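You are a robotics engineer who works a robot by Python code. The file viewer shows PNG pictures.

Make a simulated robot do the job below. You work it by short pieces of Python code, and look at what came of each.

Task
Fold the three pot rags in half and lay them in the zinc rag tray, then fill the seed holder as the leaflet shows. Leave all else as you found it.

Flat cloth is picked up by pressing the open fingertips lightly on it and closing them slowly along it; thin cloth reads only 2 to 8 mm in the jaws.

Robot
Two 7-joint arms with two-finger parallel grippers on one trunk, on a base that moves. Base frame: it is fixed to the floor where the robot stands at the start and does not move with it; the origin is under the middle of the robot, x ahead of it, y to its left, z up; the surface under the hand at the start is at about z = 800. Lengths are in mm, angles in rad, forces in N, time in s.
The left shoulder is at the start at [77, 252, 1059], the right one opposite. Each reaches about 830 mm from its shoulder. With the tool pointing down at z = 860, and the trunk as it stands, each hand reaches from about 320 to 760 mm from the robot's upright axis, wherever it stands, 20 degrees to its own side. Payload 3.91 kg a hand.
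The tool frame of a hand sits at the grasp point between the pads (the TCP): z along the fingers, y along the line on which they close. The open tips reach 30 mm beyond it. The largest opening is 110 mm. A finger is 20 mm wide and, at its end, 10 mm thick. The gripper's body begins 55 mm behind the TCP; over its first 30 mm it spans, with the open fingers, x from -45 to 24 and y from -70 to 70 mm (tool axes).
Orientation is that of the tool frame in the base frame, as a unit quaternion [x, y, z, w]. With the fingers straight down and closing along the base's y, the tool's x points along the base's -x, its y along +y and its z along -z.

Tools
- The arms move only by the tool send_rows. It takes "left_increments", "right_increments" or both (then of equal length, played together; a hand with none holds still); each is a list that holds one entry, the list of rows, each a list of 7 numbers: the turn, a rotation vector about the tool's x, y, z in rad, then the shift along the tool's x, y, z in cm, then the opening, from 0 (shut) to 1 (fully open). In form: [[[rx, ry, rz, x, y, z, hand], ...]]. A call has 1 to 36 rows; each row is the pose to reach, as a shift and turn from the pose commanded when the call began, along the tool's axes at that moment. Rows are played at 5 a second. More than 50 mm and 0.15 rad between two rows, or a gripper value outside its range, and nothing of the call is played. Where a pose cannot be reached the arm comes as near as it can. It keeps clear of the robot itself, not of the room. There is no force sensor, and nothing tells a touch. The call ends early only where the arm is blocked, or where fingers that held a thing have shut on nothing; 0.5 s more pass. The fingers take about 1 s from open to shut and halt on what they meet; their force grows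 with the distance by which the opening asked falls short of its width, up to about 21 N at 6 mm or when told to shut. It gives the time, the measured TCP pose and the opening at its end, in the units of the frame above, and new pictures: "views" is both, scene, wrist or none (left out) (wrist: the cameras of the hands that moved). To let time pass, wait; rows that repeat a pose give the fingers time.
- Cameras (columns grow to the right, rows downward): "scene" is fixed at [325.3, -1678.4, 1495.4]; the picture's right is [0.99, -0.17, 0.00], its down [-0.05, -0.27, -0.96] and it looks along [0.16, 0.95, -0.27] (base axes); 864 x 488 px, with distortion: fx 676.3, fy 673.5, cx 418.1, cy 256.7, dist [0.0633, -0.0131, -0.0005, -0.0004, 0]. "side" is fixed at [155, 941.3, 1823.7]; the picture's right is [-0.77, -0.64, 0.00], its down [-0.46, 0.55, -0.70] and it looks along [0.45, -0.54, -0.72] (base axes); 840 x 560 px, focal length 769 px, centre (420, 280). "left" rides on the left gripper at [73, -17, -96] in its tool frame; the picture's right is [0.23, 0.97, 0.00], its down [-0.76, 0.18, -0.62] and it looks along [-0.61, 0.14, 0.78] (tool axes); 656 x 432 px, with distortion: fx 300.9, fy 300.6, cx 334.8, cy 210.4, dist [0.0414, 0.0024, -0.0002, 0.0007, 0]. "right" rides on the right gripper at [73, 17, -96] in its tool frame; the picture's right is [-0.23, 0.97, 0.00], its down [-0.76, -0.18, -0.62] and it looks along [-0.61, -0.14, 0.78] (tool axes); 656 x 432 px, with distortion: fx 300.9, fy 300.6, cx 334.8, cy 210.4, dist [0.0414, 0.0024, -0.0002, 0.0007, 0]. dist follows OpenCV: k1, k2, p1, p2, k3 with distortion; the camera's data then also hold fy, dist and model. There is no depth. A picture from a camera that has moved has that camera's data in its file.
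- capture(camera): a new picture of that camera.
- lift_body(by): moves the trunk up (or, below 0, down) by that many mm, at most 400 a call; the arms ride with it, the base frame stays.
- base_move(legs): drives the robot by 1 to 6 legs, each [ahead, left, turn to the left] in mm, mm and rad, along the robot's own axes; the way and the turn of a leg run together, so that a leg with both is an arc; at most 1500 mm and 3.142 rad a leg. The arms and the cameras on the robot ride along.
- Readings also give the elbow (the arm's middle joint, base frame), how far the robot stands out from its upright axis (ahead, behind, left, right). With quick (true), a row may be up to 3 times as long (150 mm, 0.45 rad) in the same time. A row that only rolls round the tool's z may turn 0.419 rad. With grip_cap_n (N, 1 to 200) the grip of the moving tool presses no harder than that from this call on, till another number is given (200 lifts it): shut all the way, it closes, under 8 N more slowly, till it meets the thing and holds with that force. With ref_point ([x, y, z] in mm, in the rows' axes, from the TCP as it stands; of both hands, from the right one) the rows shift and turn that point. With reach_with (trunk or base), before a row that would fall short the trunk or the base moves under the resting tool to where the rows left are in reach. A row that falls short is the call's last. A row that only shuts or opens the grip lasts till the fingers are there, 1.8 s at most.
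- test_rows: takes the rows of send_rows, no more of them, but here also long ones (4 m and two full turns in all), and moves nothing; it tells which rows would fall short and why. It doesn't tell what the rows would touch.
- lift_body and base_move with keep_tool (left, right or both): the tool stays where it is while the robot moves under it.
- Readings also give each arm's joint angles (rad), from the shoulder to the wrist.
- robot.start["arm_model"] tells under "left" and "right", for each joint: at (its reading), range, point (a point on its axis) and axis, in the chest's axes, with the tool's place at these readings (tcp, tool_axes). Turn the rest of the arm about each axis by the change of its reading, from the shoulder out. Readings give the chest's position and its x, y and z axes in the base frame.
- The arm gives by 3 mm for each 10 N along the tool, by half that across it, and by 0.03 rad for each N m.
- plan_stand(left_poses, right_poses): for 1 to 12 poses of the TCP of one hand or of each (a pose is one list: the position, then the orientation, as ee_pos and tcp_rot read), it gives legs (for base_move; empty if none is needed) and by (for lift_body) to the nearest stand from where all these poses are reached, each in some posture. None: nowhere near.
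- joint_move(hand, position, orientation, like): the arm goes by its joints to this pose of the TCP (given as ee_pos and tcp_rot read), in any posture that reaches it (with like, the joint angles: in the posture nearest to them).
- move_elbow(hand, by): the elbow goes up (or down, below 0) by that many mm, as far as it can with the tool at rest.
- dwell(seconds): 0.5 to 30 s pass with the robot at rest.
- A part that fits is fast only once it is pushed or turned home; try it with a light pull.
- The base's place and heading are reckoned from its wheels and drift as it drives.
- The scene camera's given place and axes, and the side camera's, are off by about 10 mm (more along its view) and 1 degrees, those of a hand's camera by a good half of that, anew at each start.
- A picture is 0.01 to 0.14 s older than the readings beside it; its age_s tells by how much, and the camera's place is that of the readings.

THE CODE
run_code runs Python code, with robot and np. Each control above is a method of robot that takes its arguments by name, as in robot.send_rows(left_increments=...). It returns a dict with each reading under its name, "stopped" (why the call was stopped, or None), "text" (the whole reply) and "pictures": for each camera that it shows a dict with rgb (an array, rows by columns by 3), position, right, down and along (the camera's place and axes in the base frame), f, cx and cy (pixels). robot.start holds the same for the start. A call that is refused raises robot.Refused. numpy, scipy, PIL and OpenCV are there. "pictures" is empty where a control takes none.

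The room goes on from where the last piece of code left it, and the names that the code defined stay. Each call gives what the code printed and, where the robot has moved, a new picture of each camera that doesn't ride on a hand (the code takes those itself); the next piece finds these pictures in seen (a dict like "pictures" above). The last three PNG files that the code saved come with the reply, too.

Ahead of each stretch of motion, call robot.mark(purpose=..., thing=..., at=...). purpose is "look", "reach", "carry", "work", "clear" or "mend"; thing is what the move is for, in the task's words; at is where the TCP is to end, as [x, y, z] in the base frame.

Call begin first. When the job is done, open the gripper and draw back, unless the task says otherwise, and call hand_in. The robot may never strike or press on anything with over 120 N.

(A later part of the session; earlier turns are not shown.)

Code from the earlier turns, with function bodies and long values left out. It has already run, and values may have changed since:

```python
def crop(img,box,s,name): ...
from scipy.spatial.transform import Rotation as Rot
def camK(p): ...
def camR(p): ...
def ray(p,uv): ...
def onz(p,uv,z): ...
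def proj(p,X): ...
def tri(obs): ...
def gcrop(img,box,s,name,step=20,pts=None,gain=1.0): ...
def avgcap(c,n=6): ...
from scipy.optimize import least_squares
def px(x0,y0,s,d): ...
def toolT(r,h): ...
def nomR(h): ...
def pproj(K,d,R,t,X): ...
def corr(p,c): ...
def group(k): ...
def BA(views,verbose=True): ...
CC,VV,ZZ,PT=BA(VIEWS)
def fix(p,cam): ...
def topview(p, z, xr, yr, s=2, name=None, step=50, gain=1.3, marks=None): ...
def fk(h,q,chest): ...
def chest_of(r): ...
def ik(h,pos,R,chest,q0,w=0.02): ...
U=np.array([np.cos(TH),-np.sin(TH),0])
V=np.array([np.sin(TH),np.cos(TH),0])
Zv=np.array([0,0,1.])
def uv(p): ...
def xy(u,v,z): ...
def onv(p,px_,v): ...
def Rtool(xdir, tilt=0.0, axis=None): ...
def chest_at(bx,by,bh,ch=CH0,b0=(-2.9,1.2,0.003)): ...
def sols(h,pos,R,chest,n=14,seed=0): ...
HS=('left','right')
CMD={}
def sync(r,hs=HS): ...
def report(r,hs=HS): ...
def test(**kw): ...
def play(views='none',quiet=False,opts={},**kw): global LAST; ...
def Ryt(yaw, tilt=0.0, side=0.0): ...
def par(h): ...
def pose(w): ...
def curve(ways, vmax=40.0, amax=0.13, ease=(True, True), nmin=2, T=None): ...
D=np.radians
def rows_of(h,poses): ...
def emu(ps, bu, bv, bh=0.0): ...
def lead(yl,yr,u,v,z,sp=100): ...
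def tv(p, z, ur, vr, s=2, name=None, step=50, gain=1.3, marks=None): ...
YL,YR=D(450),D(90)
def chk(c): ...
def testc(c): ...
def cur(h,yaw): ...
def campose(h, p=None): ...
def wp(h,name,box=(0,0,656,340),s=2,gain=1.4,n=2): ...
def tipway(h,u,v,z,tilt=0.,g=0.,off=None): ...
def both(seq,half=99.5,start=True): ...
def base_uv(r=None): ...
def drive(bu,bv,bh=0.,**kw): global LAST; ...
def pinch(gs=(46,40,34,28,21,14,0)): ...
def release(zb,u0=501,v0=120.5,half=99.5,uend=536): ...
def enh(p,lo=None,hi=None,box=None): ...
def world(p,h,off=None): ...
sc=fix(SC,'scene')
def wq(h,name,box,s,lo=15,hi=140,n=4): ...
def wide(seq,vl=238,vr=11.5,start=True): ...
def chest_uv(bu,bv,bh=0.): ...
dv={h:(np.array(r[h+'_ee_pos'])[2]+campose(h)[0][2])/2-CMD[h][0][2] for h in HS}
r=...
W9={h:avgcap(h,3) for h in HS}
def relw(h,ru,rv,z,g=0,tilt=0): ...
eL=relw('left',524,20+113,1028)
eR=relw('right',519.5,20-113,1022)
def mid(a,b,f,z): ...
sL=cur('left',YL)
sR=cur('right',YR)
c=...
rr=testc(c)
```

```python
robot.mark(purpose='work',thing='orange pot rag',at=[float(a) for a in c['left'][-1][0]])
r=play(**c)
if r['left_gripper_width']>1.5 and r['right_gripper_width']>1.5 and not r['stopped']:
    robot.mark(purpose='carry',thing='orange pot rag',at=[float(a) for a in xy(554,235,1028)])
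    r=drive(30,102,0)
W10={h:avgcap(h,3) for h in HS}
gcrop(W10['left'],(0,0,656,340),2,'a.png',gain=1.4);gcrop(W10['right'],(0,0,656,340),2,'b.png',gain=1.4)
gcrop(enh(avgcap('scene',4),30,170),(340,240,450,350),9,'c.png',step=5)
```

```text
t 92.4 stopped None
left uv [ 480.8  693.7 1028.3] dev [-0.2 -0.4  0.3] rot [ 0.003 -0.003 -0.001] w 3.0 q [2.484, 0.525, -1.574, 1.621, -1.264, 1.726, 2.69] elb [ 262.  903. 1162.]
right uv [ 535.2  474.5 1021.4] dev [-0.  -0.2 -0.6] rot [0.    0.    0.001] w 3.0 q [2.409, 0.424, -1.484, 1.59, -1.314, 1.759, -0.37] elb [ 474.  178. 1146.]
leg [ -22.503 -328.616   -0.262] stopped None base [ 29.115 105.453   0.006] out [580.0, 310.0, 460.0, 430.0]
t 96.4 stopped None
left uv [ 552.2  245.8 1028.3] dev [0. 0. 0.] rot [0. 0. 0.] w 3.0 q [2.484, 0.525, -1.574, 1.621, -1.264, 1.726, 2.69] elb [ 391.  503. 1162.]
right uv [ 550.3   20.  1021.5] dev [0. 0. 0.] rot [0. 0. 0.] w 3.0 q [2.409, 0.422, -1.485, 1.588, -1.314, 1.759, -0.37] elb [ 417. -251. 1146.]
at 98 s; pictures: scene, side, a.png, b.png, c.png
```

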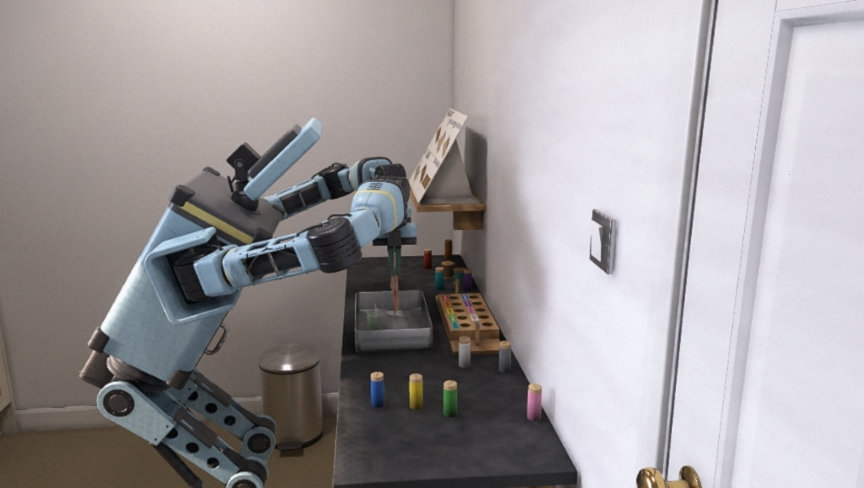

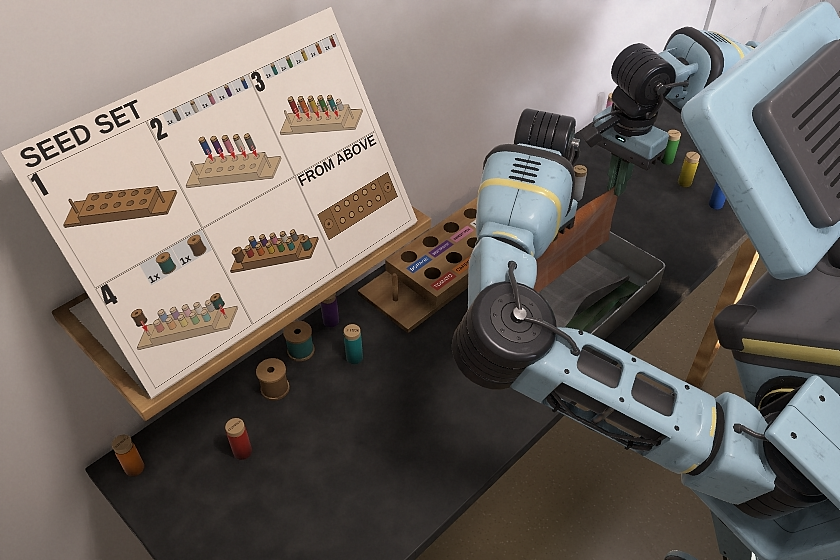

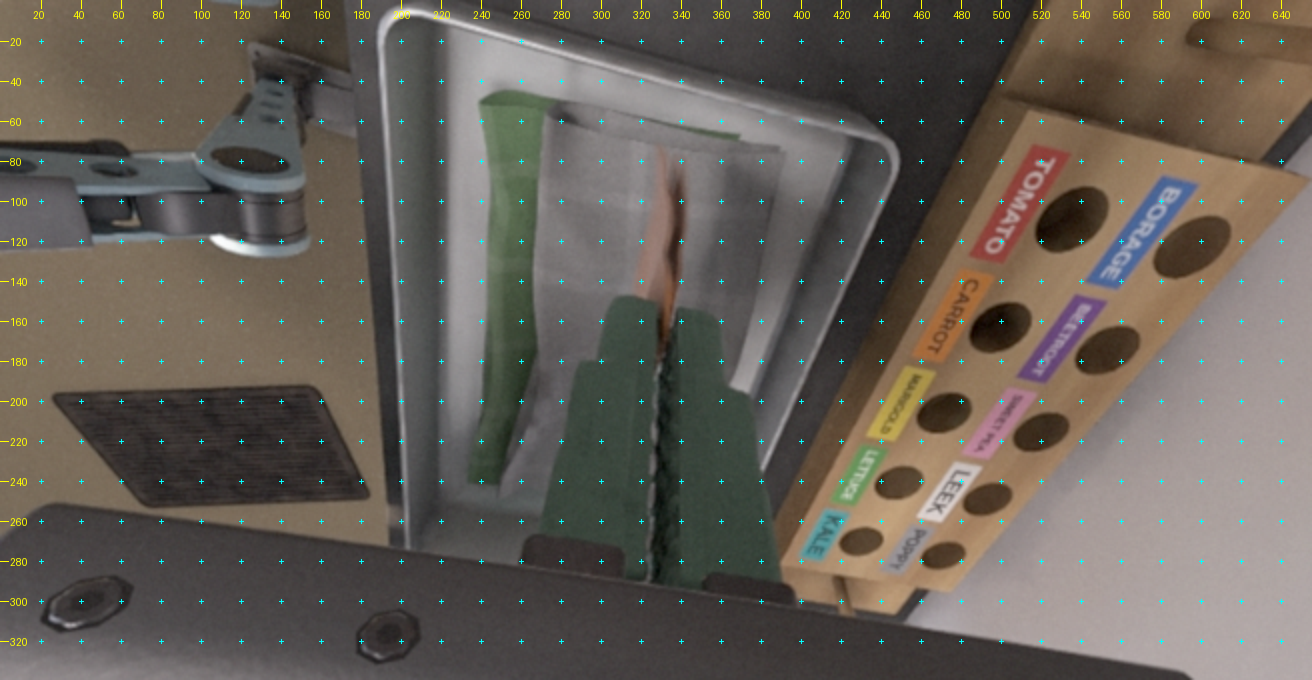

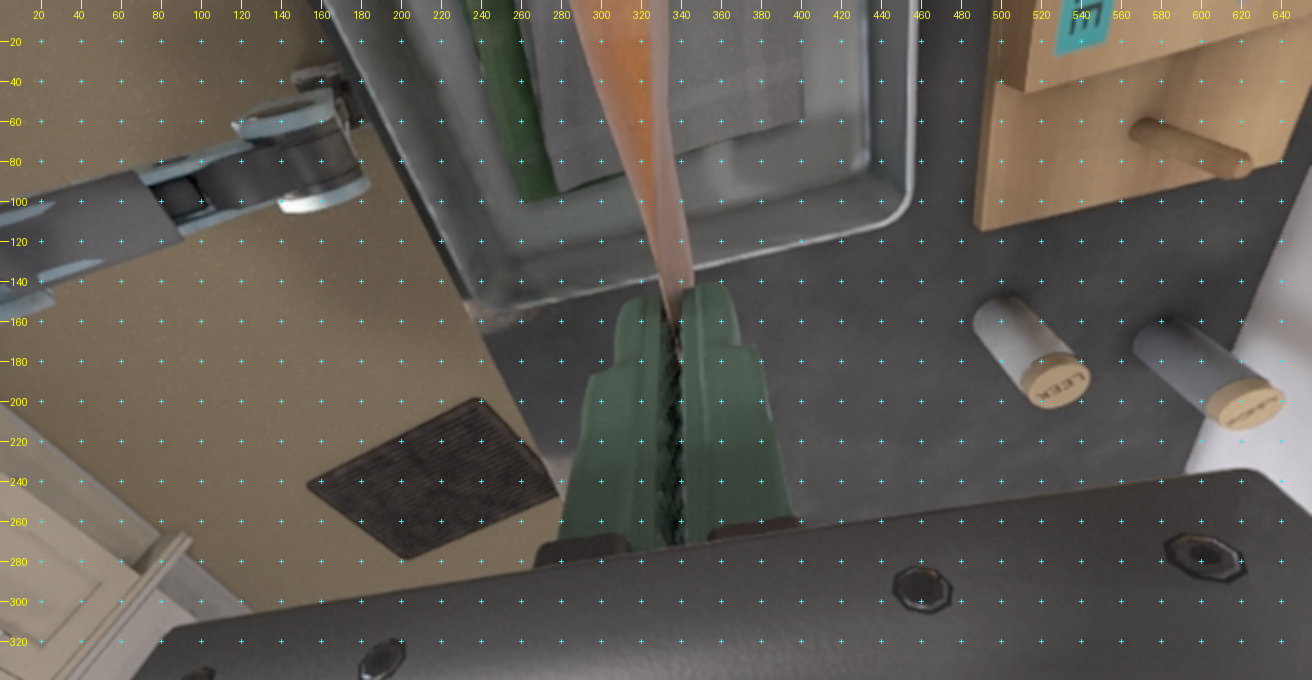

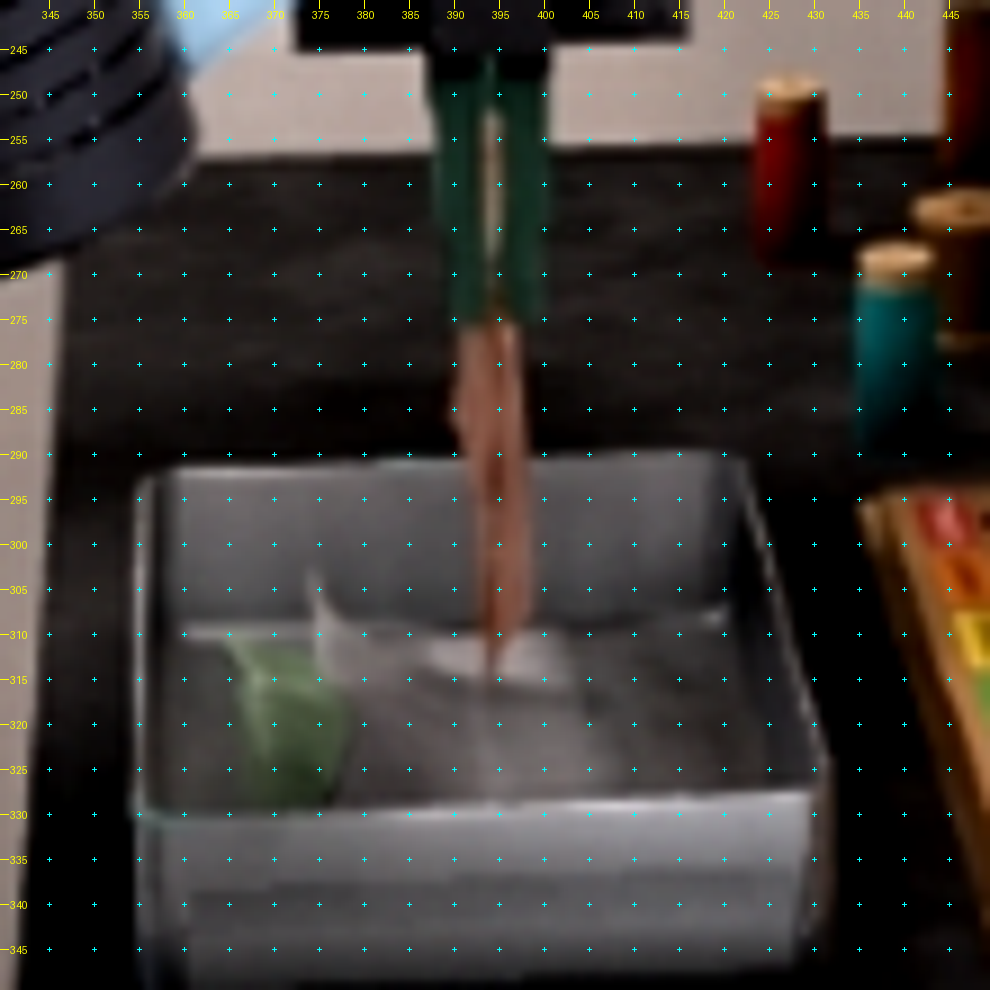

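```python
from scipy.ndimage import map_coordinates, gaussian_filter
HN=['blue','purple','pink','white','grey','red','orange','yellow','green','teal']
ZB=839.8
HOLE={n:xy(794.65 if i<5 else 734.9,146+(2-i%5)*55.7,ZB) for i,n in enumerate(HN)}
def pp(p,X):
    K,d=camK(p); return pproj(K,d,camR(p),np.array(p['position']),X)
def samp(p,X,ch=None):
    q=pp(p,X.reshape(-1,3)); im=p['rgb'].astype(float)
    im=im.mean(2) if ch is None else im@np.array(ch)
    ok=(q[:,0]>1)&(q[:,0]<im.shape[1]-2)&(q[:,1]>1)&(q[:,1]<im.shape[0]-2)
    v=map_coordinates(im,[q[:,1],q[:,0]],order=3,mode='nearest'); v[~ok]=np.nan
    return v.reshape(X.shape[:-1])
def circ(p,C,rad,sign=1,win=5.,ch=None,mask=None,fixr=False,it=3,angs=None,minc=4):
    # fit a level circle near C; sign=1: darker inside
    C=np.array(C,float); a=np.linspace(0,2*np.pi,72,endpoint=False) if angs is None else angs; r=rad
    for k in range(it):
        dirs=np.cos(a)[:,None]*U+np.sin(a)[:,None]*V; rs=np.arange(-win,win+.01,.125)+r
        X=C+dirs[:,None,:]*rs[None,:,None]; v=samp(p,X,ch)
        g=sign*np.gradient(gaussian_filter(np.nan_to_num(v),(0,3),mode='nearest'),axis=1)*8
        j=np.argmax(g[:,2:-2],1)+2; ok=~np.isnan(v).any(1)&(g[np.arange(len(a)),j]>minc)
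        E=X[np.arange(len(a)),j]
        if mask is not None:
            q=pp(p,E).round().astype(int); ok&=mask[np.clip(q[:,1],0,mask.shape[0]-1),np.clip(q[:,0],0,mask.shape[1]-1)]
        if ok.sum()<12: return None
        f=lambda x:np.r_[np.linalg.norm(E[ok,:2]-x[:2],axis=1)-x[2],(x[2]-rad)*(10 if fixr else .3)]
        s=least_squares(f,[C[0],C[1],r],loss='cauchy',f_scale=.3); C[:2]=s.x[:2]; r=s.x[2]; win=max(1.5,win/2)
    e=np.abs(f(s.x)[:-1]); return C,r,int((e<.5).sum()),E[ok][e<.5]
def find_holes(p,names=HN,off=(0,0,0),win=7,minn=40):
    o={}
    for n in names:
        C=HOLE[n]+xy(*off); f=circ(p,C,14.4,win=win,it=4)
        if f is not None and f[2]>=minn and abs(f[1]-14.4)<1.2: o['h_'+n]=tuple(pp(p,f[0])[0]); o['h_'+n+'_r']=f[1]
    return {k:v for k,v in o.items() if not k.endswith('_r')},[round(v,2) for k,v in o.items() if k.endswith('_r')]
LM={k:v for k,v in PT.items()}; LM.update({'h_'+n:HOLE[n] for n in HN})
def locate(p,o,h,sr=.006,st=6.,verbose=True):
    # p: mount-corrected picture; gives picture with true world pose, and told-minus-true offset of the TCP
    t,Rt=campose(h,p['told']) if 'told' in p else (np.array(p['position']),None)
    K,d=camK(p); R=camR(p); c0=np.array(p['position']); X=np.array([LM[k] for k in o]); q=np.array(list(o.values()))
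    def cam(x): Rx=Rot.from_rotvec(x[3:]).as_matrix(); return Rx@R,t+x[:3]+Rx@(c0-t)
    f=lambda x:np.r_[(pproj(K,d,*cam(x),X)-q).ravel()/.5,x[:3]/st,x[3:]/sr]
    s=least_squares(f,np.zeros(6),loss='soft_l1',f_scale=2); R2,c2=cam(s.x)
    w=dict(p); w['position']=c2; w['right'],w['down'],w['along']=R2.T; w['dx']=s.x
    if verbose: print(h,'told-true',(-uv(s.x[:3])).round(1),'rot deg',np.degrees(uv(s.x[3:])).round(2),'rms',np.sqrt(np.mean((f(s.x)[:-6]*.5)**2)).round(2),'n',len(o))
    return w,-uv(s.x[:3])
def fix(p,cam):
    q=corr(p,CC[cam]); q['told']={k:p[k] for k in('position','right','down','along')}; return q
p=fix(W10['left'],'left'); o,rs=find_holes(p,off=(3,0,5)); print(rs); _,offL=locate(p,o,'left')
p=fix(W10['right'],'right'); oR={'c_white':(529,190.3),'bNR':(492,114.5),'kNR':(512.5,45.5),'pRt':(622,82)}; _,offR=locate(p,oR,'right')
print(uv(onv(sc,(393.8,317),-3)),uv(onv(sc,(394.6,275.7),8)))
```

```text
[np.float64(14.84), np.float64(14.83), np.float64(14.78), np.float64(14.79), np.float64(14.78), np.float64(14.76), np.float64(14.71), np.float64(14.74), np.float64(14.74), np.float64(14.69)]
left told-true [1.1 3.2 5.5] rot deg [ 0.4   0.16 -0.65] rms 0.08 n 10
right told-true [ 3.9  4.1 -9.4] rot deg [-0.18  0.28 -0.81] rms 0.79 n 4
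[545.30491716  -3.         882.12246371] [549.42801608   8.         989.98591756]
at 98 s; pictures: none, as the robot has not moved
```

```python
OFF={'left':np.array([2.,2.5,5.3]),'right':np.array([.5,4.5,-.5])}
c=curve(wide([(590,975,0,0),(611,942,0,0),(604,914,0,0),(581,898,.05,0),(549,870,.14,0),(519,844,.24,0),(499,828,.3,0)],vl=235,vr=7.2),T=[2.6,2.4,1.9,1.7,2.4,2.3,2.2]); chk(c); rr=testc(c)
if 'every row' in rr['text']:
    robot.mark(purpose='carry',thing='orange pot rag',at=[float(a) for a in c['left'][-1][0]])
    r=play(**c)
    wq('left','a.png',(180,20,620,320),3,hi=190);wq('right','b.png',(180,0,640,260),3,hi=190);
```

```text
left 18 max step 18.8 0.044
right 18 max step 18.8 0.044
every row is in reach
t 101.5 stopped None
left uv [492.6 237.8 861.7] dev [ 0.4  0.3 -0.3] rot [-0.006  0.002 -0.004] w 3.0 q [1.864, 0.642, -1.321, 2.178, -2.005, 1.723, 3.004] elb [381. 537. 989.]
right uv [490.4  12.  856.6] dev [-0.2  0.3  0.4] rot [-0.    -0.001 -0.003] w 3.0 q [2.197, 0.56, -1.703, 2.149, -1.885, 1.471, 0.058] elb [ 411. -294. 1073.]
at 101 s; pictures: scene, side, a.png, b.png
```

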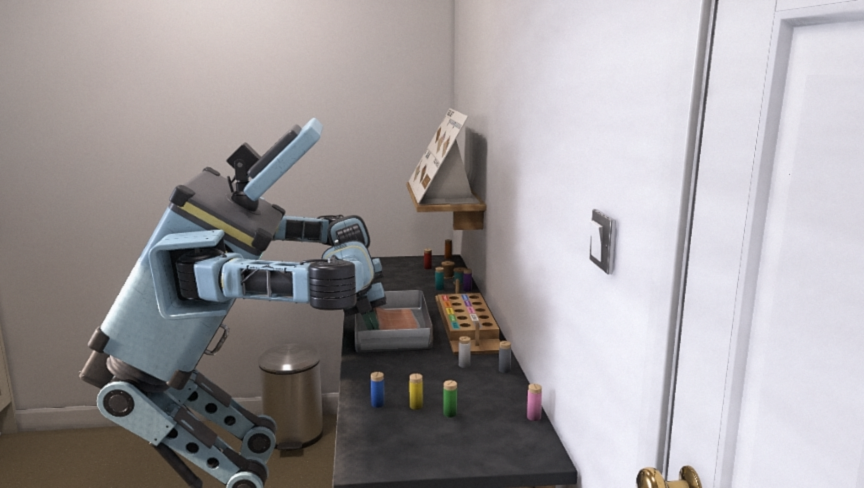

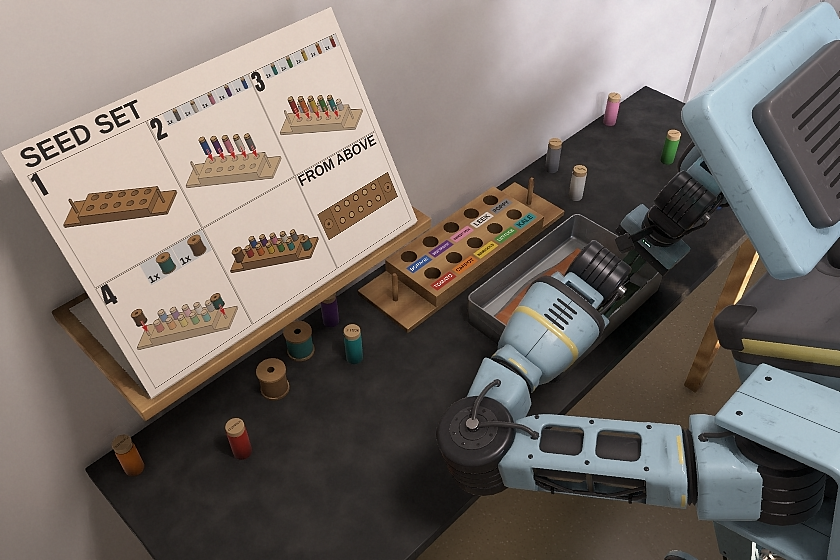

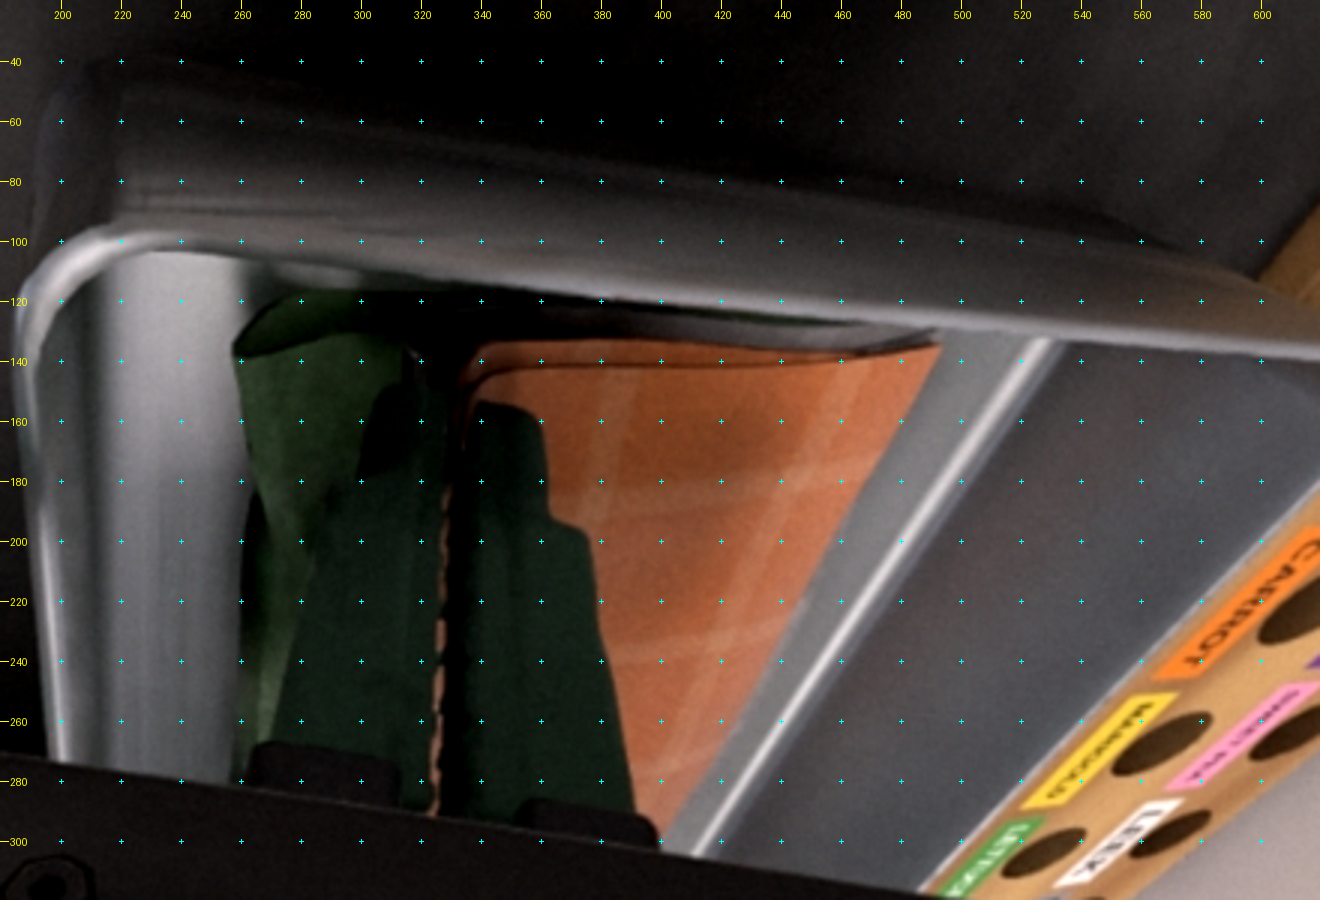

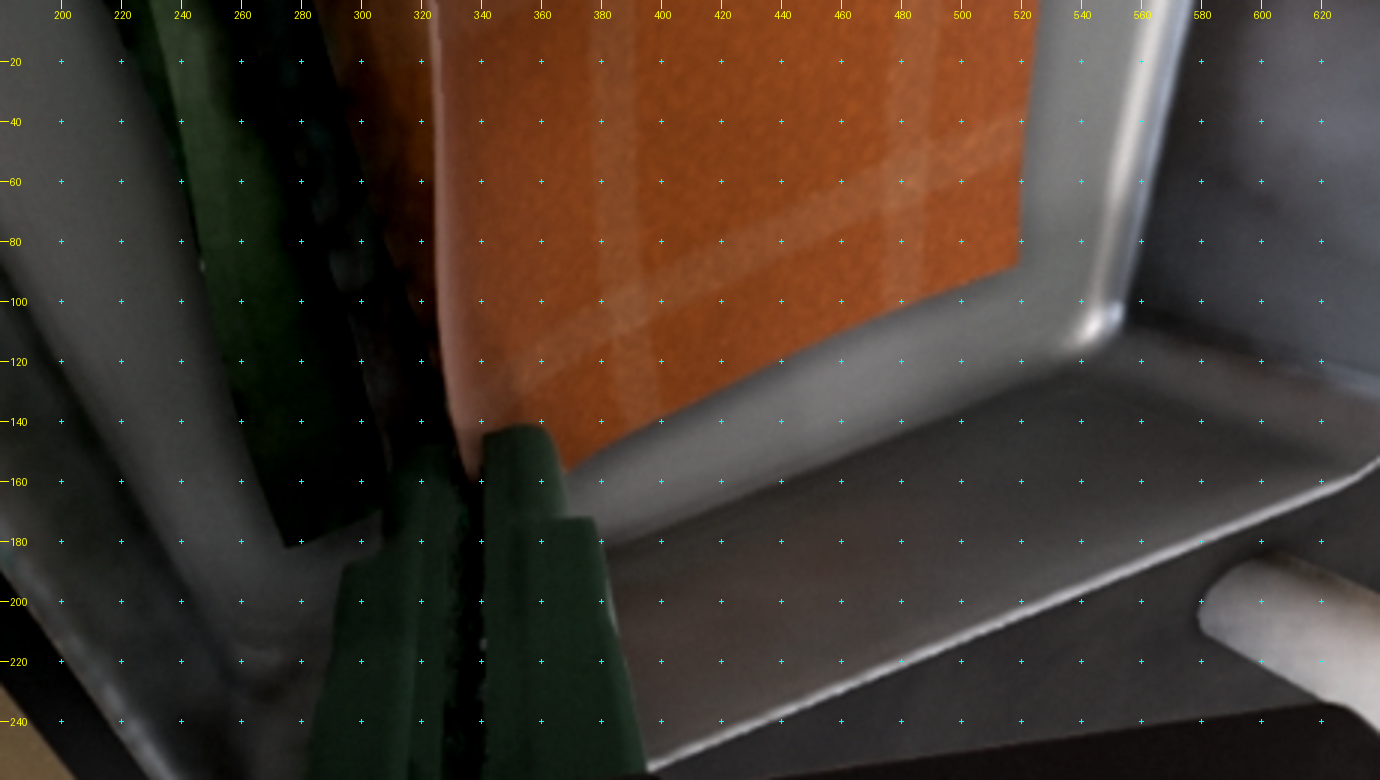

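```python
seq=[(498.5,828,.3,16),(497,828.5,.28,16),(494,829,.25,16),(489,830,.2,16),(484,833,.14,16),(481,841,.1,16),(483,856,.08,18),(492,877,.06,28),(508,896,.03,40),(520,905,0,48),(525,907,0,50)]
w=wide(seq,vl=235,vr=7.2,start=False); c={h:[pose(x) for x in w[h]] for h in w}; chk(c); rr=testc(c)
if 'every row' in rr['text']:
    robot.mark(purpose='clear',thing='orange pot rag',at=[float(a) for a in c['left'][-1][0]])
    r=play(**c)
    W11={h:avgcap(h,8) for h in HS}; SD=avgcap('side',6); SC=avgcap('scene',6)
    Wl=world(W11['left'],'left'); Wr=world(W11['right'],'right')
    tv(enh(Wl,20,180),818,(440,660),(-40,290),4,'a.png',step=25,gain=1)
    gcrop(enh(SD,10,150),(460,200,680,390),5,'b.png',step=10)
    gcrop(enh(SC,30,170),(345,280,440,355),10,'c.png',step=5)
```

```text
left 11 max step 25.5 0.06
right 11 max step 25.5 0.06
every row is in reach
t 104.7 stopped None
left uv [527.1 237.3 942. ] dev [ 0.1 -0.2 -0.3] rot [ 0.003 -0.    -0.002] w 50.7 q [2.187, 0.562, -1.408, 1.812, -1.487, 1.745, 2.82] elb [ 403.  515. 1077.]
right uv [525.4  11.2 936.8] dev [-0.1 -0.5  0.3] rot [-0.004  0.002  0.001] w 50.7 q [2.286, 0.503, -1.55, 1.792, -1.422, 1.635, -0.265] elb [ 417. -277. 1104.]
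at 105 s; pictures: scene, side, a.png, b.png, c.png
```

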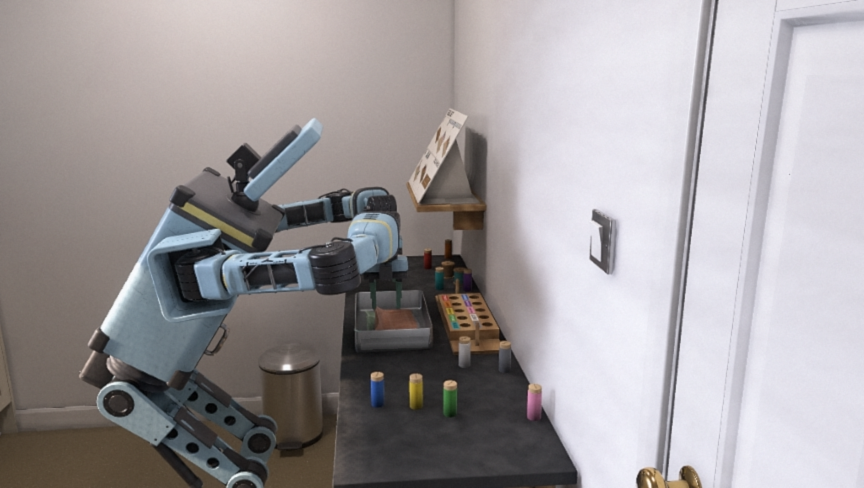

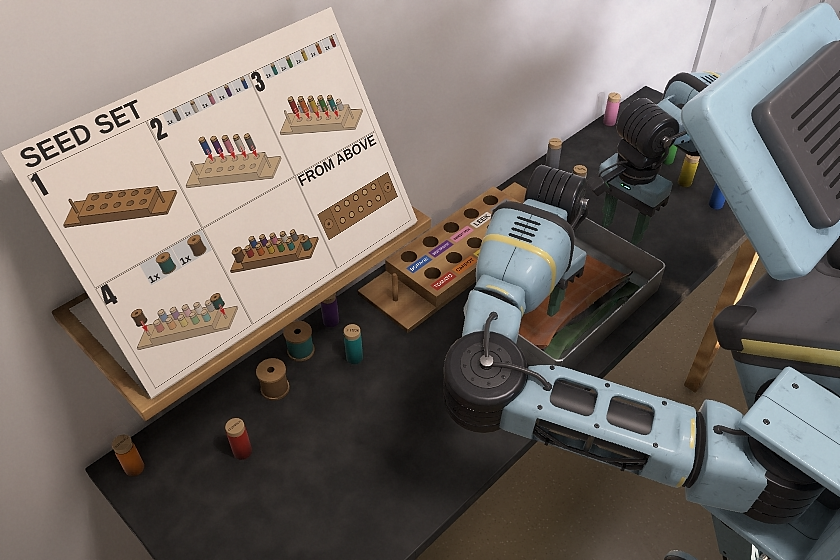

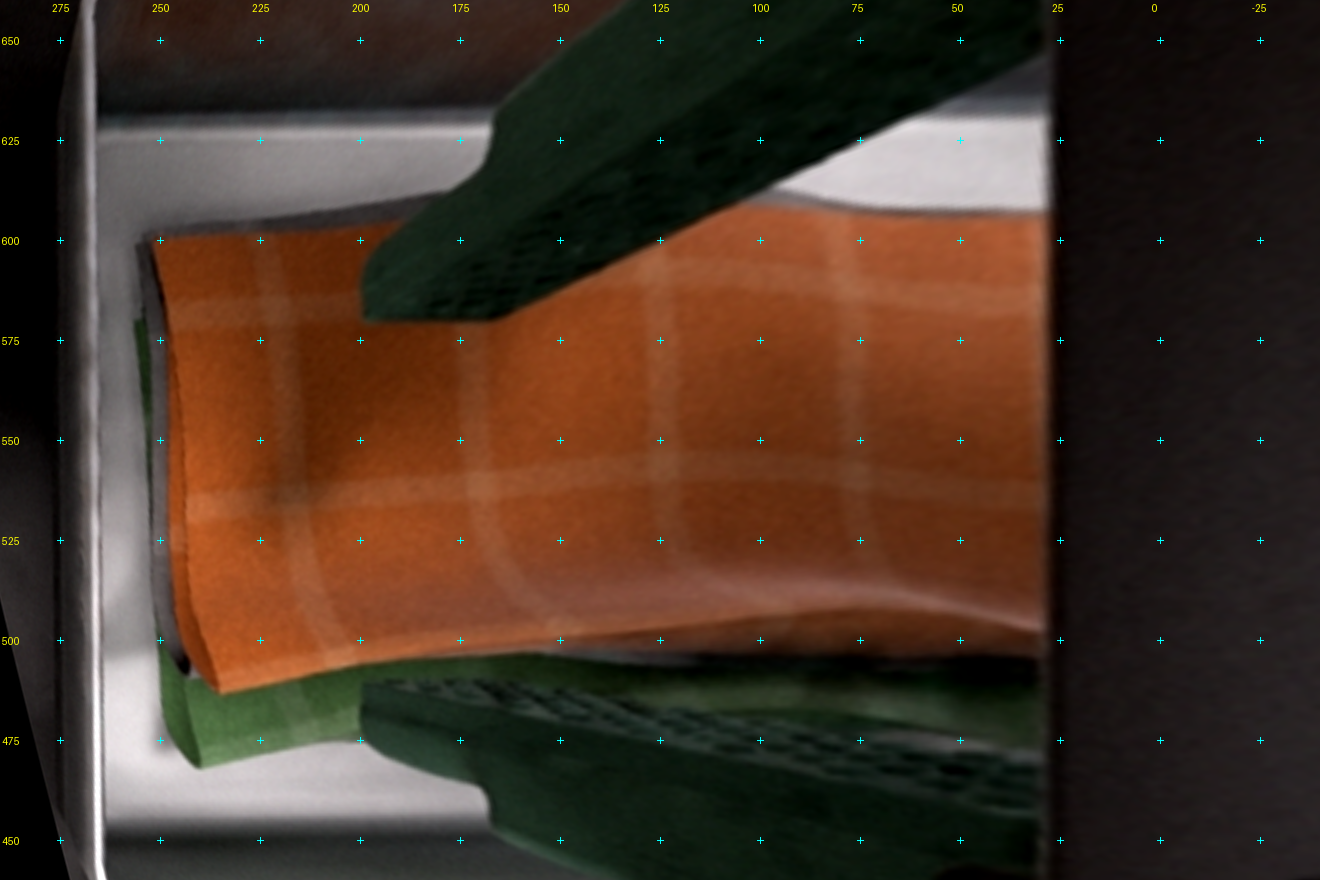

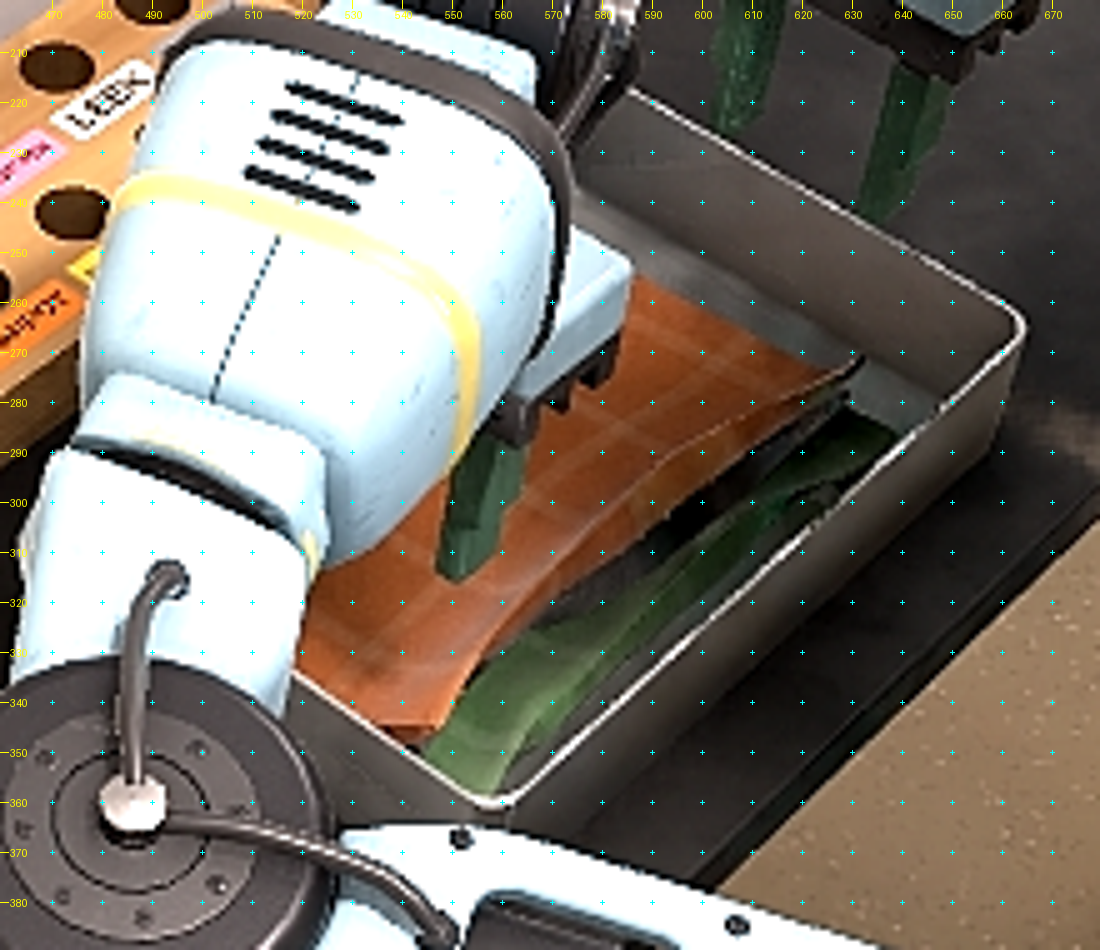

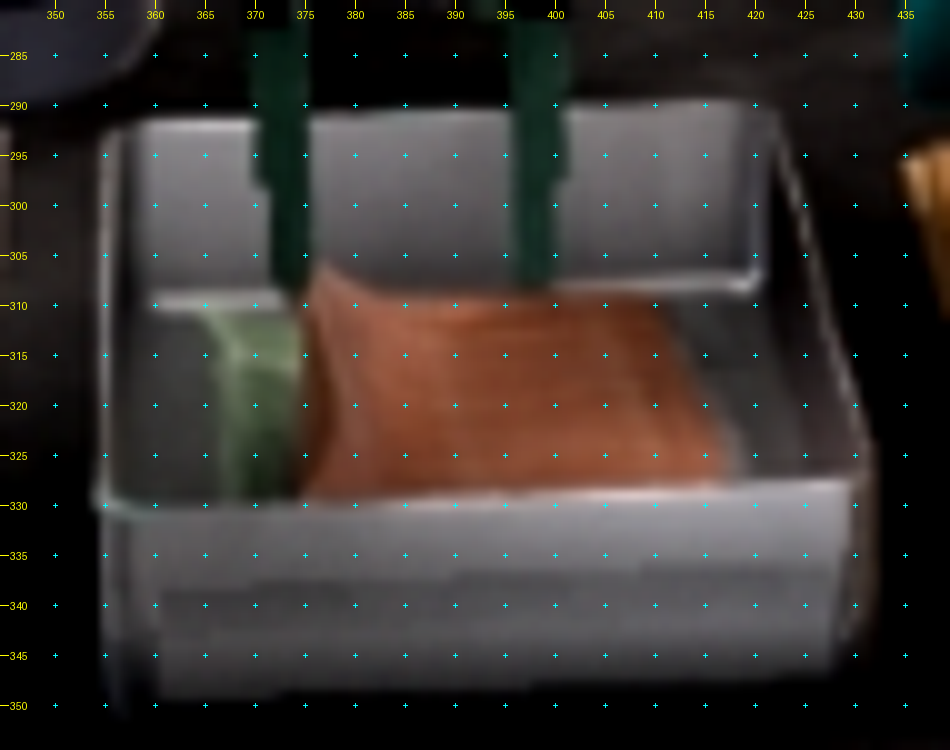

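```python
GZo=12.
def Rg(th,ps): return Rot.from_rotvec(Zv*ps).as_matrix()@Rtool(U,th)
def pose(w):
    R=Rg(w[3],w[4]); return (xy(*w[:3])-GZo*R[:,2],R,w[6])
def gw(u,v,z,th,ps,g): return [u,v,z,D(th),D(ps),0,g]
def gcur(h):
    p,R,g=CMD[h]; ps=np.arctan2(R[:,1]@U,-R[:,1]@V); d=np.cos(ps)*U+np.sin(ps)*V; th=np.arctan2(R[:,2]@d,-R[2,2])
    return np.r_[uv(p+GZo*R[:,2]),th,ps,0,g]
print(gcur('left').round(2),gcur('right').round(2))
TU={n:uv(PT['c_'+n]) for n in HN}; HU={n:uv(HOLE[n]) for n in HN}
def seqs():
    Ls=[('a',600,380,930,25,45),('purple',*TU['purple'][:2],860,50,12),('a',720,300,920,50,0),('h purple',*HU['purple'][:2],873,50,-10),('a',650,400,920,50,0),('teal',*TU['teal'][:2],860,50,0),('a',700,250,930,50,-10),('h teal up',*HU['teal'][:2],915,50,-22),('h teal',*HU['teal'][:2],873,50,-22),('a',680,400,930,50,0),('red',*TU['red'][:2],860,50,20),('a',680,400,930,50,0),('h red',*HU['red'][:2],873,50,-10),('a',680,600,900,50,10),('orange',*TU['orange'][:2],860,50,32),('a',680,450,900,50,0),('h orange',*HU['orange'][:2],873,50,-10),('sp brown',759,593,836,50,10),('peg L up',755,329,920,50,-10),('peg L',755,329,848,50,-10),('sp teal',790,515,836,50,5),('a',700,250,950,50,-15),('peg R up',755,-37,925,50,-30),('peg R',755,-37,848,50,-30)]
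    Rs=[('a',540,-150,930,20,45),('blue',*TU['blue'][:2],860,40,0),('a',600,-50,950,40,10),('h blue up',*HU['blue'][:2],915,40,25),('h blue',*HU['blue'][:2],873,40,25),('a',700,-100,950,40,0),('pink',*TU['pink'][:2],860,40,-15),('h pink up',*HU['pink'][:2],915,40,15),('h pink',*HU['pink'][:2],873,40,15),('white',*TU['white'][:2],860,40,0),('h white',*HU['white'][:2],873,40,10),('grey',*TU['grey'][:2],860,40,0),('h grey',*HU['grey'][:2],873,40,5),('yellow',*TU['yellow'][:2],860,40,0),('h yellow',*HU['yellow'][:2],873,40,15),('green',*TU['green'][:2],860,40,-10),('h green',*HU['green'][:2],873,40,10)]
    return Ls,Rs
Ls,Rs=seqs()
print({i+1:s[0] for i,s in enumerate(Ls)}); print({i+1:s[0] for i,s in enumerate(Rs)})
for st in((100,105),(130,105),(130,130),(160,105)):
    print(st)
    for h,S in(('left',Ls),('right',Rs)):
        ps=emu([pose(gw(*s[1:],40)) for s in S],*st)
        try: test(**{h:ps})
        except robot.Refused as e:
            n=len(ps)//2
            print('refused',e); 
```

```text
[527.   237.5  930.3    0.     1.57   0.    50.  ] [525.5   11.7  924.5    0.     1.57   0.    50.  ]
{1: 'a', 2: 'purple', 3: 'a', 4: 'h purple', 5: 'a', 6: 'teal', 7: 'a', 8: 'h teal up', 9: 'h teal', 10: 'a', 11: 'red', 12: 'a', 13: 'h red', 14: 'a', 15: 'orange', 16: 'a', 17: 'h orange', 18: 'sp brown', 19: 'peg L up', 20: 'peg L', 21: 'sp teal', 22: 'a', 23: 'peg R up', 24: 'peg R'}
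{1: 'a', 2: 'blue', 3: 'a', 4: 'h blue up', 5: 'h blue', 6: 'a', 7: 'pink', 8: 'h pink up', 9: 'h pink', 10: 'white', 11: 'h white', 12: 'grey', 13: 'h grey', 14: 'yellow', 15: 'h yellow', 16: 'green', 17: 'h green'}
(100, 105)
refused row 18 goes too far
refused row 15 goes too far
(130, 105)
refused row 18 goes too far
refused row 15 goes too far
(130, 130)
refused row 18 goes too far
refused row 15 goes too far
(160, 105)
refused row 18 goes too far
refused row 15 goes too far
at 105 s; pictures: scene, side
```

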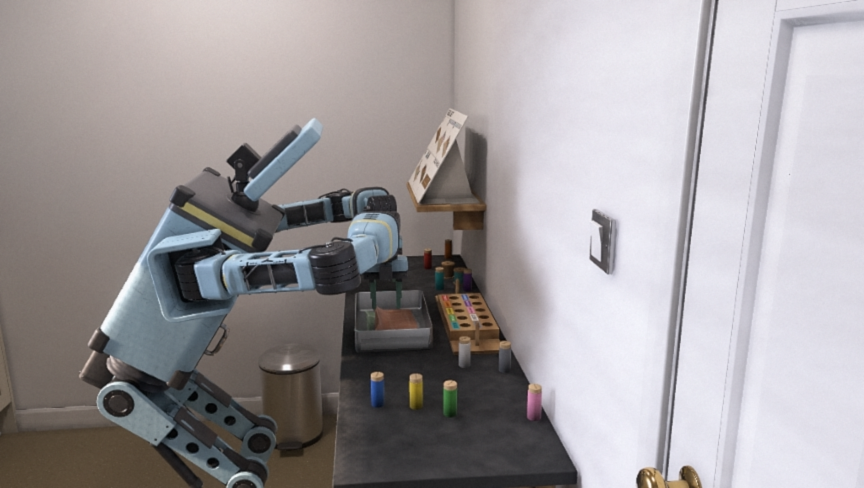

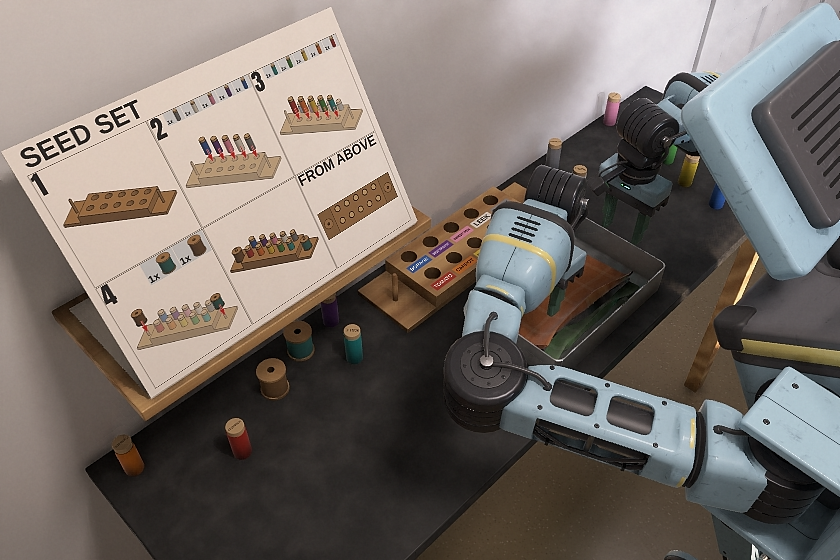

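```python
import re,io,contextlib
def qtest(**kw):
    return robot.test_rows(**{h+'_increments':[rows_of(h,kw[h])] for h in kw})['text']
park={'left':pose(gw(640,560,930,40,0,40)),'right':pose(gw(620,-250,930,30,0,40))}
for st in((100,105),(130,105),(130,130),(160,105)):
    print(st)
    for h,S,parts in(('left',Ls,((0,13),(13,24))),('right',Rs,((0,9),(9,17)))):
        o='right' if h=='left' else 'left'
        for a,b in parts:
            T_=S[a:b] if a==0 else [S[0]]+S[a:b]
            ps=emu([pose(gw(*s[1:],40)) for s in T_],*st)
            t=qtest(**{h:ps,o:emu([park[o]]*len(ps),*st)})
            m=re.search(r'row ([\d, ]+) \(',t)
            print('  ',h,t[:170],[T_[int(i)-1][0] for i in m.group(1).split(',')] if m else '')
```

```text
(100, 105)
   left every row is in reach 
   left every row is in reach 
   right right hand would fall short: row 2, 3 (row 2: joint 4 at its end (1 is at the shoulder); short by 59.0 mm and 0.279 rad; another posture of the arm reaches the last pose; ['blue', 'a']
   right every row is in reach 
(130, 105)
   left every row is in reach 
   left every row is in reach 
   right right hand would fall short: row 2, 3 (row 2: joint 4 at its end (1 is at the shoulder); short by 127.0 mm and 0.611 rad; another posture of the arm reaches the last pose ['blue', 'a']
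   right every row is in reach 
(130, 130)
   left every row is in reach 
   left every row is in reach 
   right right hand would fall short: row 2, 3, 4 (row 2: joint 4 at its end (1 is at the shoulder); short by 100.0 mm and 0.489 rad; another posture of the arm reaches the last p ['blue', 'a', 'h blue up']
   right every row is in reach 
(160, 105)
   left every row is in reach 
   left every row is in reach 
   right right hand would fall short: row 2, 3, 4 (row 2: joint 4 at its end (1 is at the shoulder); short by 171.0 mm and 0.82 rad; another posture of the arm reaches the last po ['blue', 'a', 'h blue up']
   right every row is in reach
at 105 s; pictures: scene, side
```

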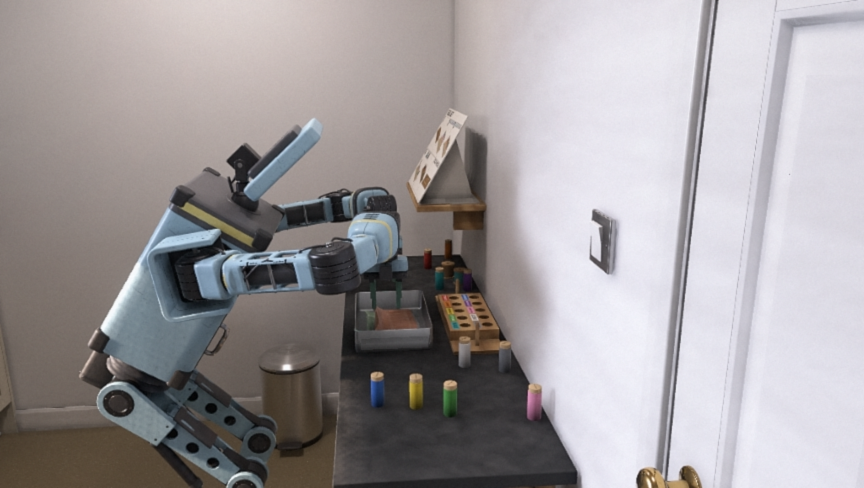

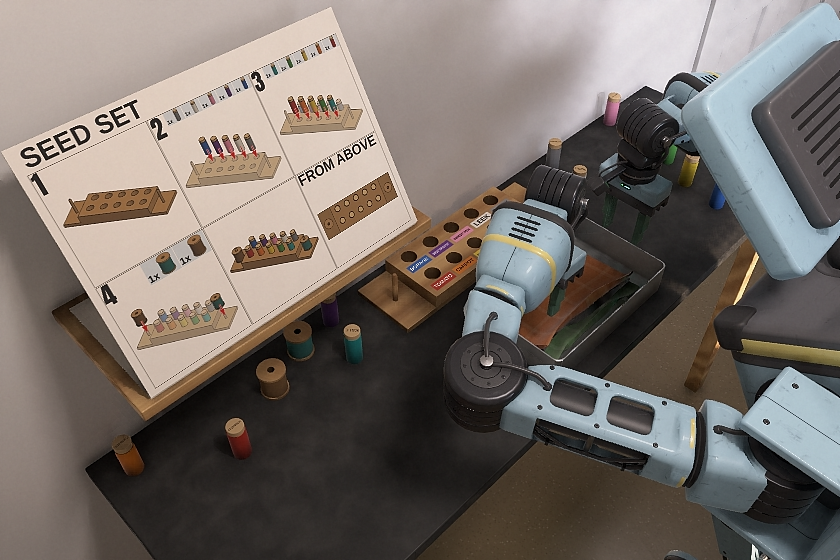

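```python
OFF={'left':np.array([2.,2.5,5.3]),'right':np.array([.5,4.5,-.5])}
def back(w,d):
    w=np.array(w,float); R=Rg(w[3],w[4]); w[:3]-=d*uv(R[:,2]); return w
def tw(h,u,v,z,th,ps,g): return np.array(gw(*(np.array([u,v,z])+OFF[h]),th,ps,g))
ZG=858.
gB=tw('right',*TU['blue'][:2],ZG,40,0,46)
ways={'right':[gcur('right'),tw('right',505,-160,940,15,45,48),back(gB,75),back(gB,40)],
      'left':[gcur('left'),tw('left',540,330,925,24,48,48),tw('left',555,405,908,46,14,46),tw('left',560,415,905,50,10,46)]}
c=curve(ways); chk(c); rr=testc(c)
if 'every row' in rr['text']:
    robot.mark(purpose='reach',thing='blue seed tube',at=[float(a) for a in c['right'][-1][0]])
    r=play(**c)
    p=fix(avgcap('right',4),'right'); gcrop(p,(0,0,656,340),2,'a.png',gain=1.3)
```

```text
right 18 max step 25.1 0.123
left 18 max step 14.0 0.123
every row is in reach
t 108.8 stopped None
right uv [ 459.4 -305.9  897.1] dev [-1.2  0.4 -0.2] rot [0.001 0.001 0.001] w 44.7 q [2.157, 1.765, -1.653, 2.44, -2.121, 1.018, 0.84] elb [  81. -478. 1056.]
left uv [552.7 415.8 918. ] dev [-0.3 -0.1 -0. ] rot [0.004 0.003 0.002] w 47.7 q [2.327, 1.175, -1.854, 2.346, -2.473, 1.306, 1.51] elb [ 259.  656. 1080.]
at 109 s; pictures: scene, side, a.png
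```

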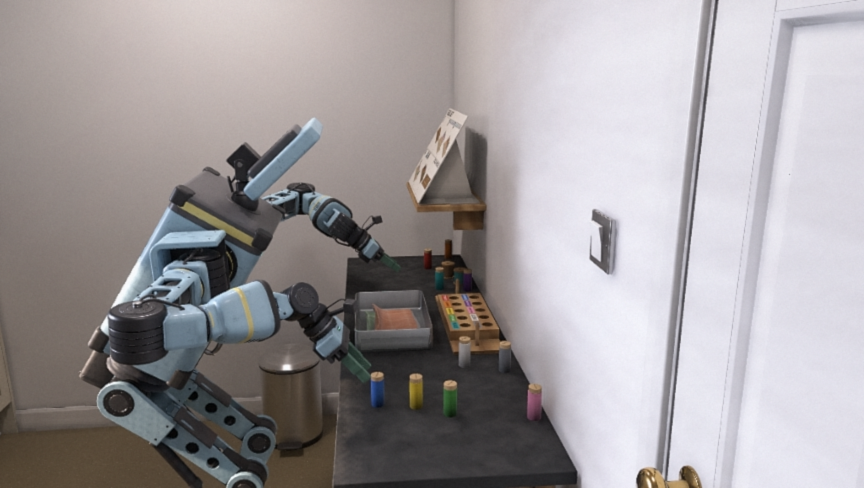

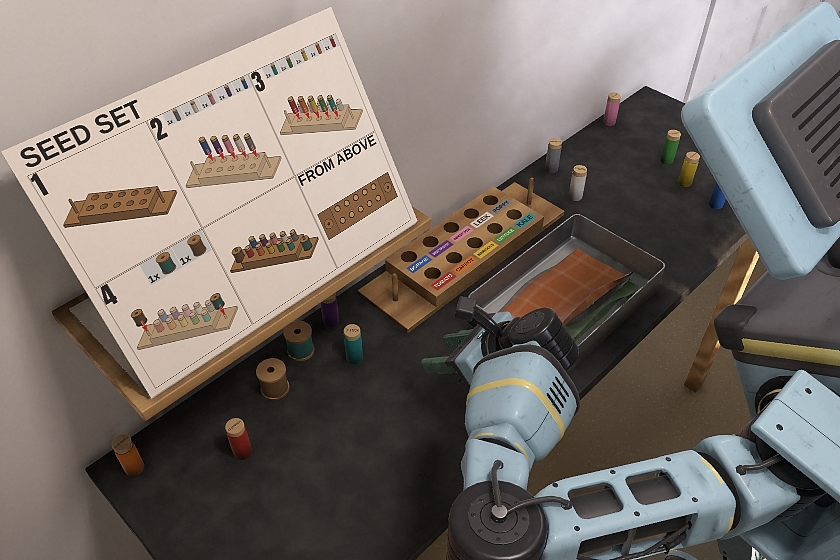

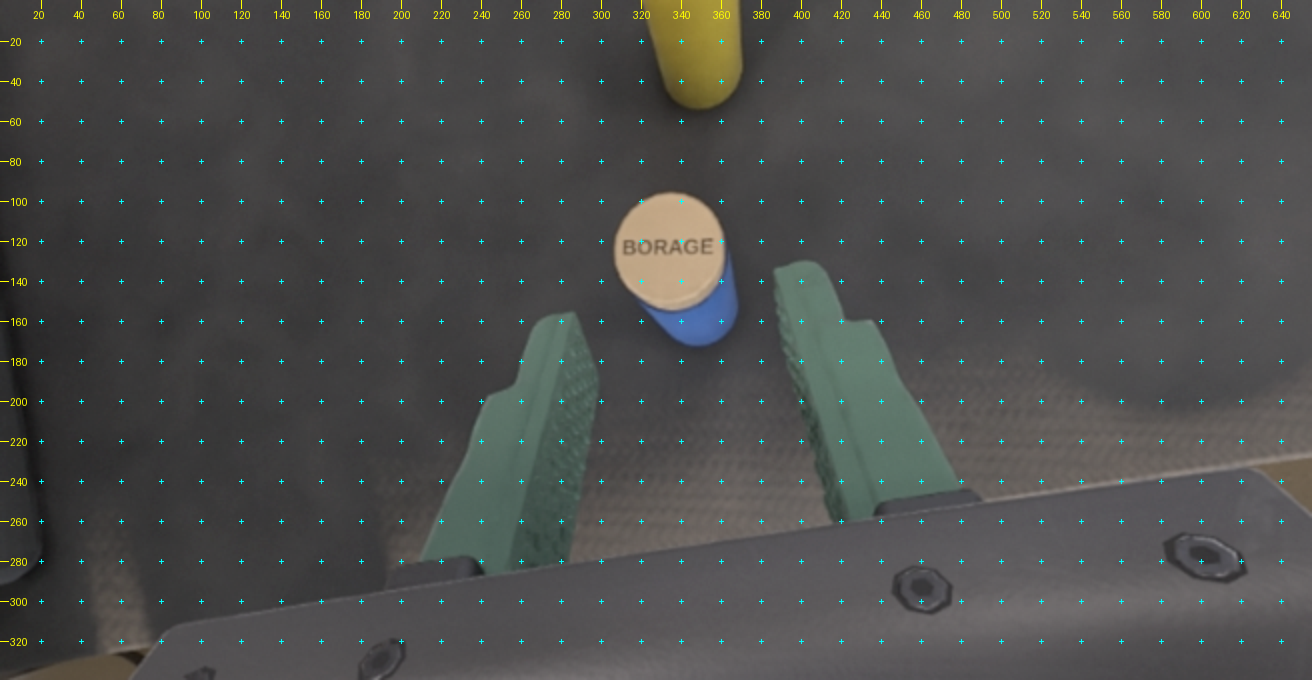

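```python
HT=72.7
def arc(p,C,far,half=D(105)):
    d=uv(np.array(C)-p['position']); a=np.arctan2(d[1],d[0])+(0 if far else np.pi); return a+np.linspace(-half,half,60)
def overlay(p,circs,name,s=6,pad=25,extra=None,gain=1.3):
    a=np.linspace(0,2*np.pi,40,endpoint=False); pts=np.vstack([pp(p,np.array(C)+r*(np.cos(a)[:,None]*U+np.sin(a)[:,None]*V)) for C,r in circs])
    lo=np.maximum(pts.min(0)-pad,0).astype(int); hi=np.minimum(pts.max(0)+pad,[656,432]).astype(int)
    s=min(s,1100/(hi-lo).max())
    gcrop(p,(int(lo[0]),int(lo[1]),int(hi[0]),int(hi[1])),s,name,pts=pts,gain=gain)
def capfit(p,C,rad=13.,win=8):
    best=None
    for du,dv in((0,0),(4,0),(-4,0),(0,4),(0,-4)):
        C0=np.array(C)+xy(du,dv,0)
        f=circ(p,C0,rad,sign=-1,win=win if (du,dv)==(0,0) else 4,it=4,angs=arc(p,C0,True,D(115)),ch=(.5,.4,.1))
        if f is not None and abs(f[1]-rad)<2 and (best is None or f[2]>best[2]+3): best=f
    return best
zt=871.2+OFF['right'][2]
f=capfit(p,xy(*(TU['blue'][:2]+OFF['right'][:2]),zt)); print('top',uv(f[0]).round(2),f[1].round(2),f[2])
Cb=f[0]-Zv*HT
fb=circ(p,Cb,12.7,sign=-1,ch=(-1,0,1),angs=arc(p,Cb,False,D(80)),win=4); print('foot',uv(fb[0]).round(2),fb[1].round(2),fb[2])
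overlay(p,[f[:2],fb[:2]],'a.png',s=8)
```

```text
top [ 499.89 -306.34  870.7 ] 13.29 60
foot [ 500.63 -306.12  798.  ] 14.09 60
at 109 s; pictures: a.png
```

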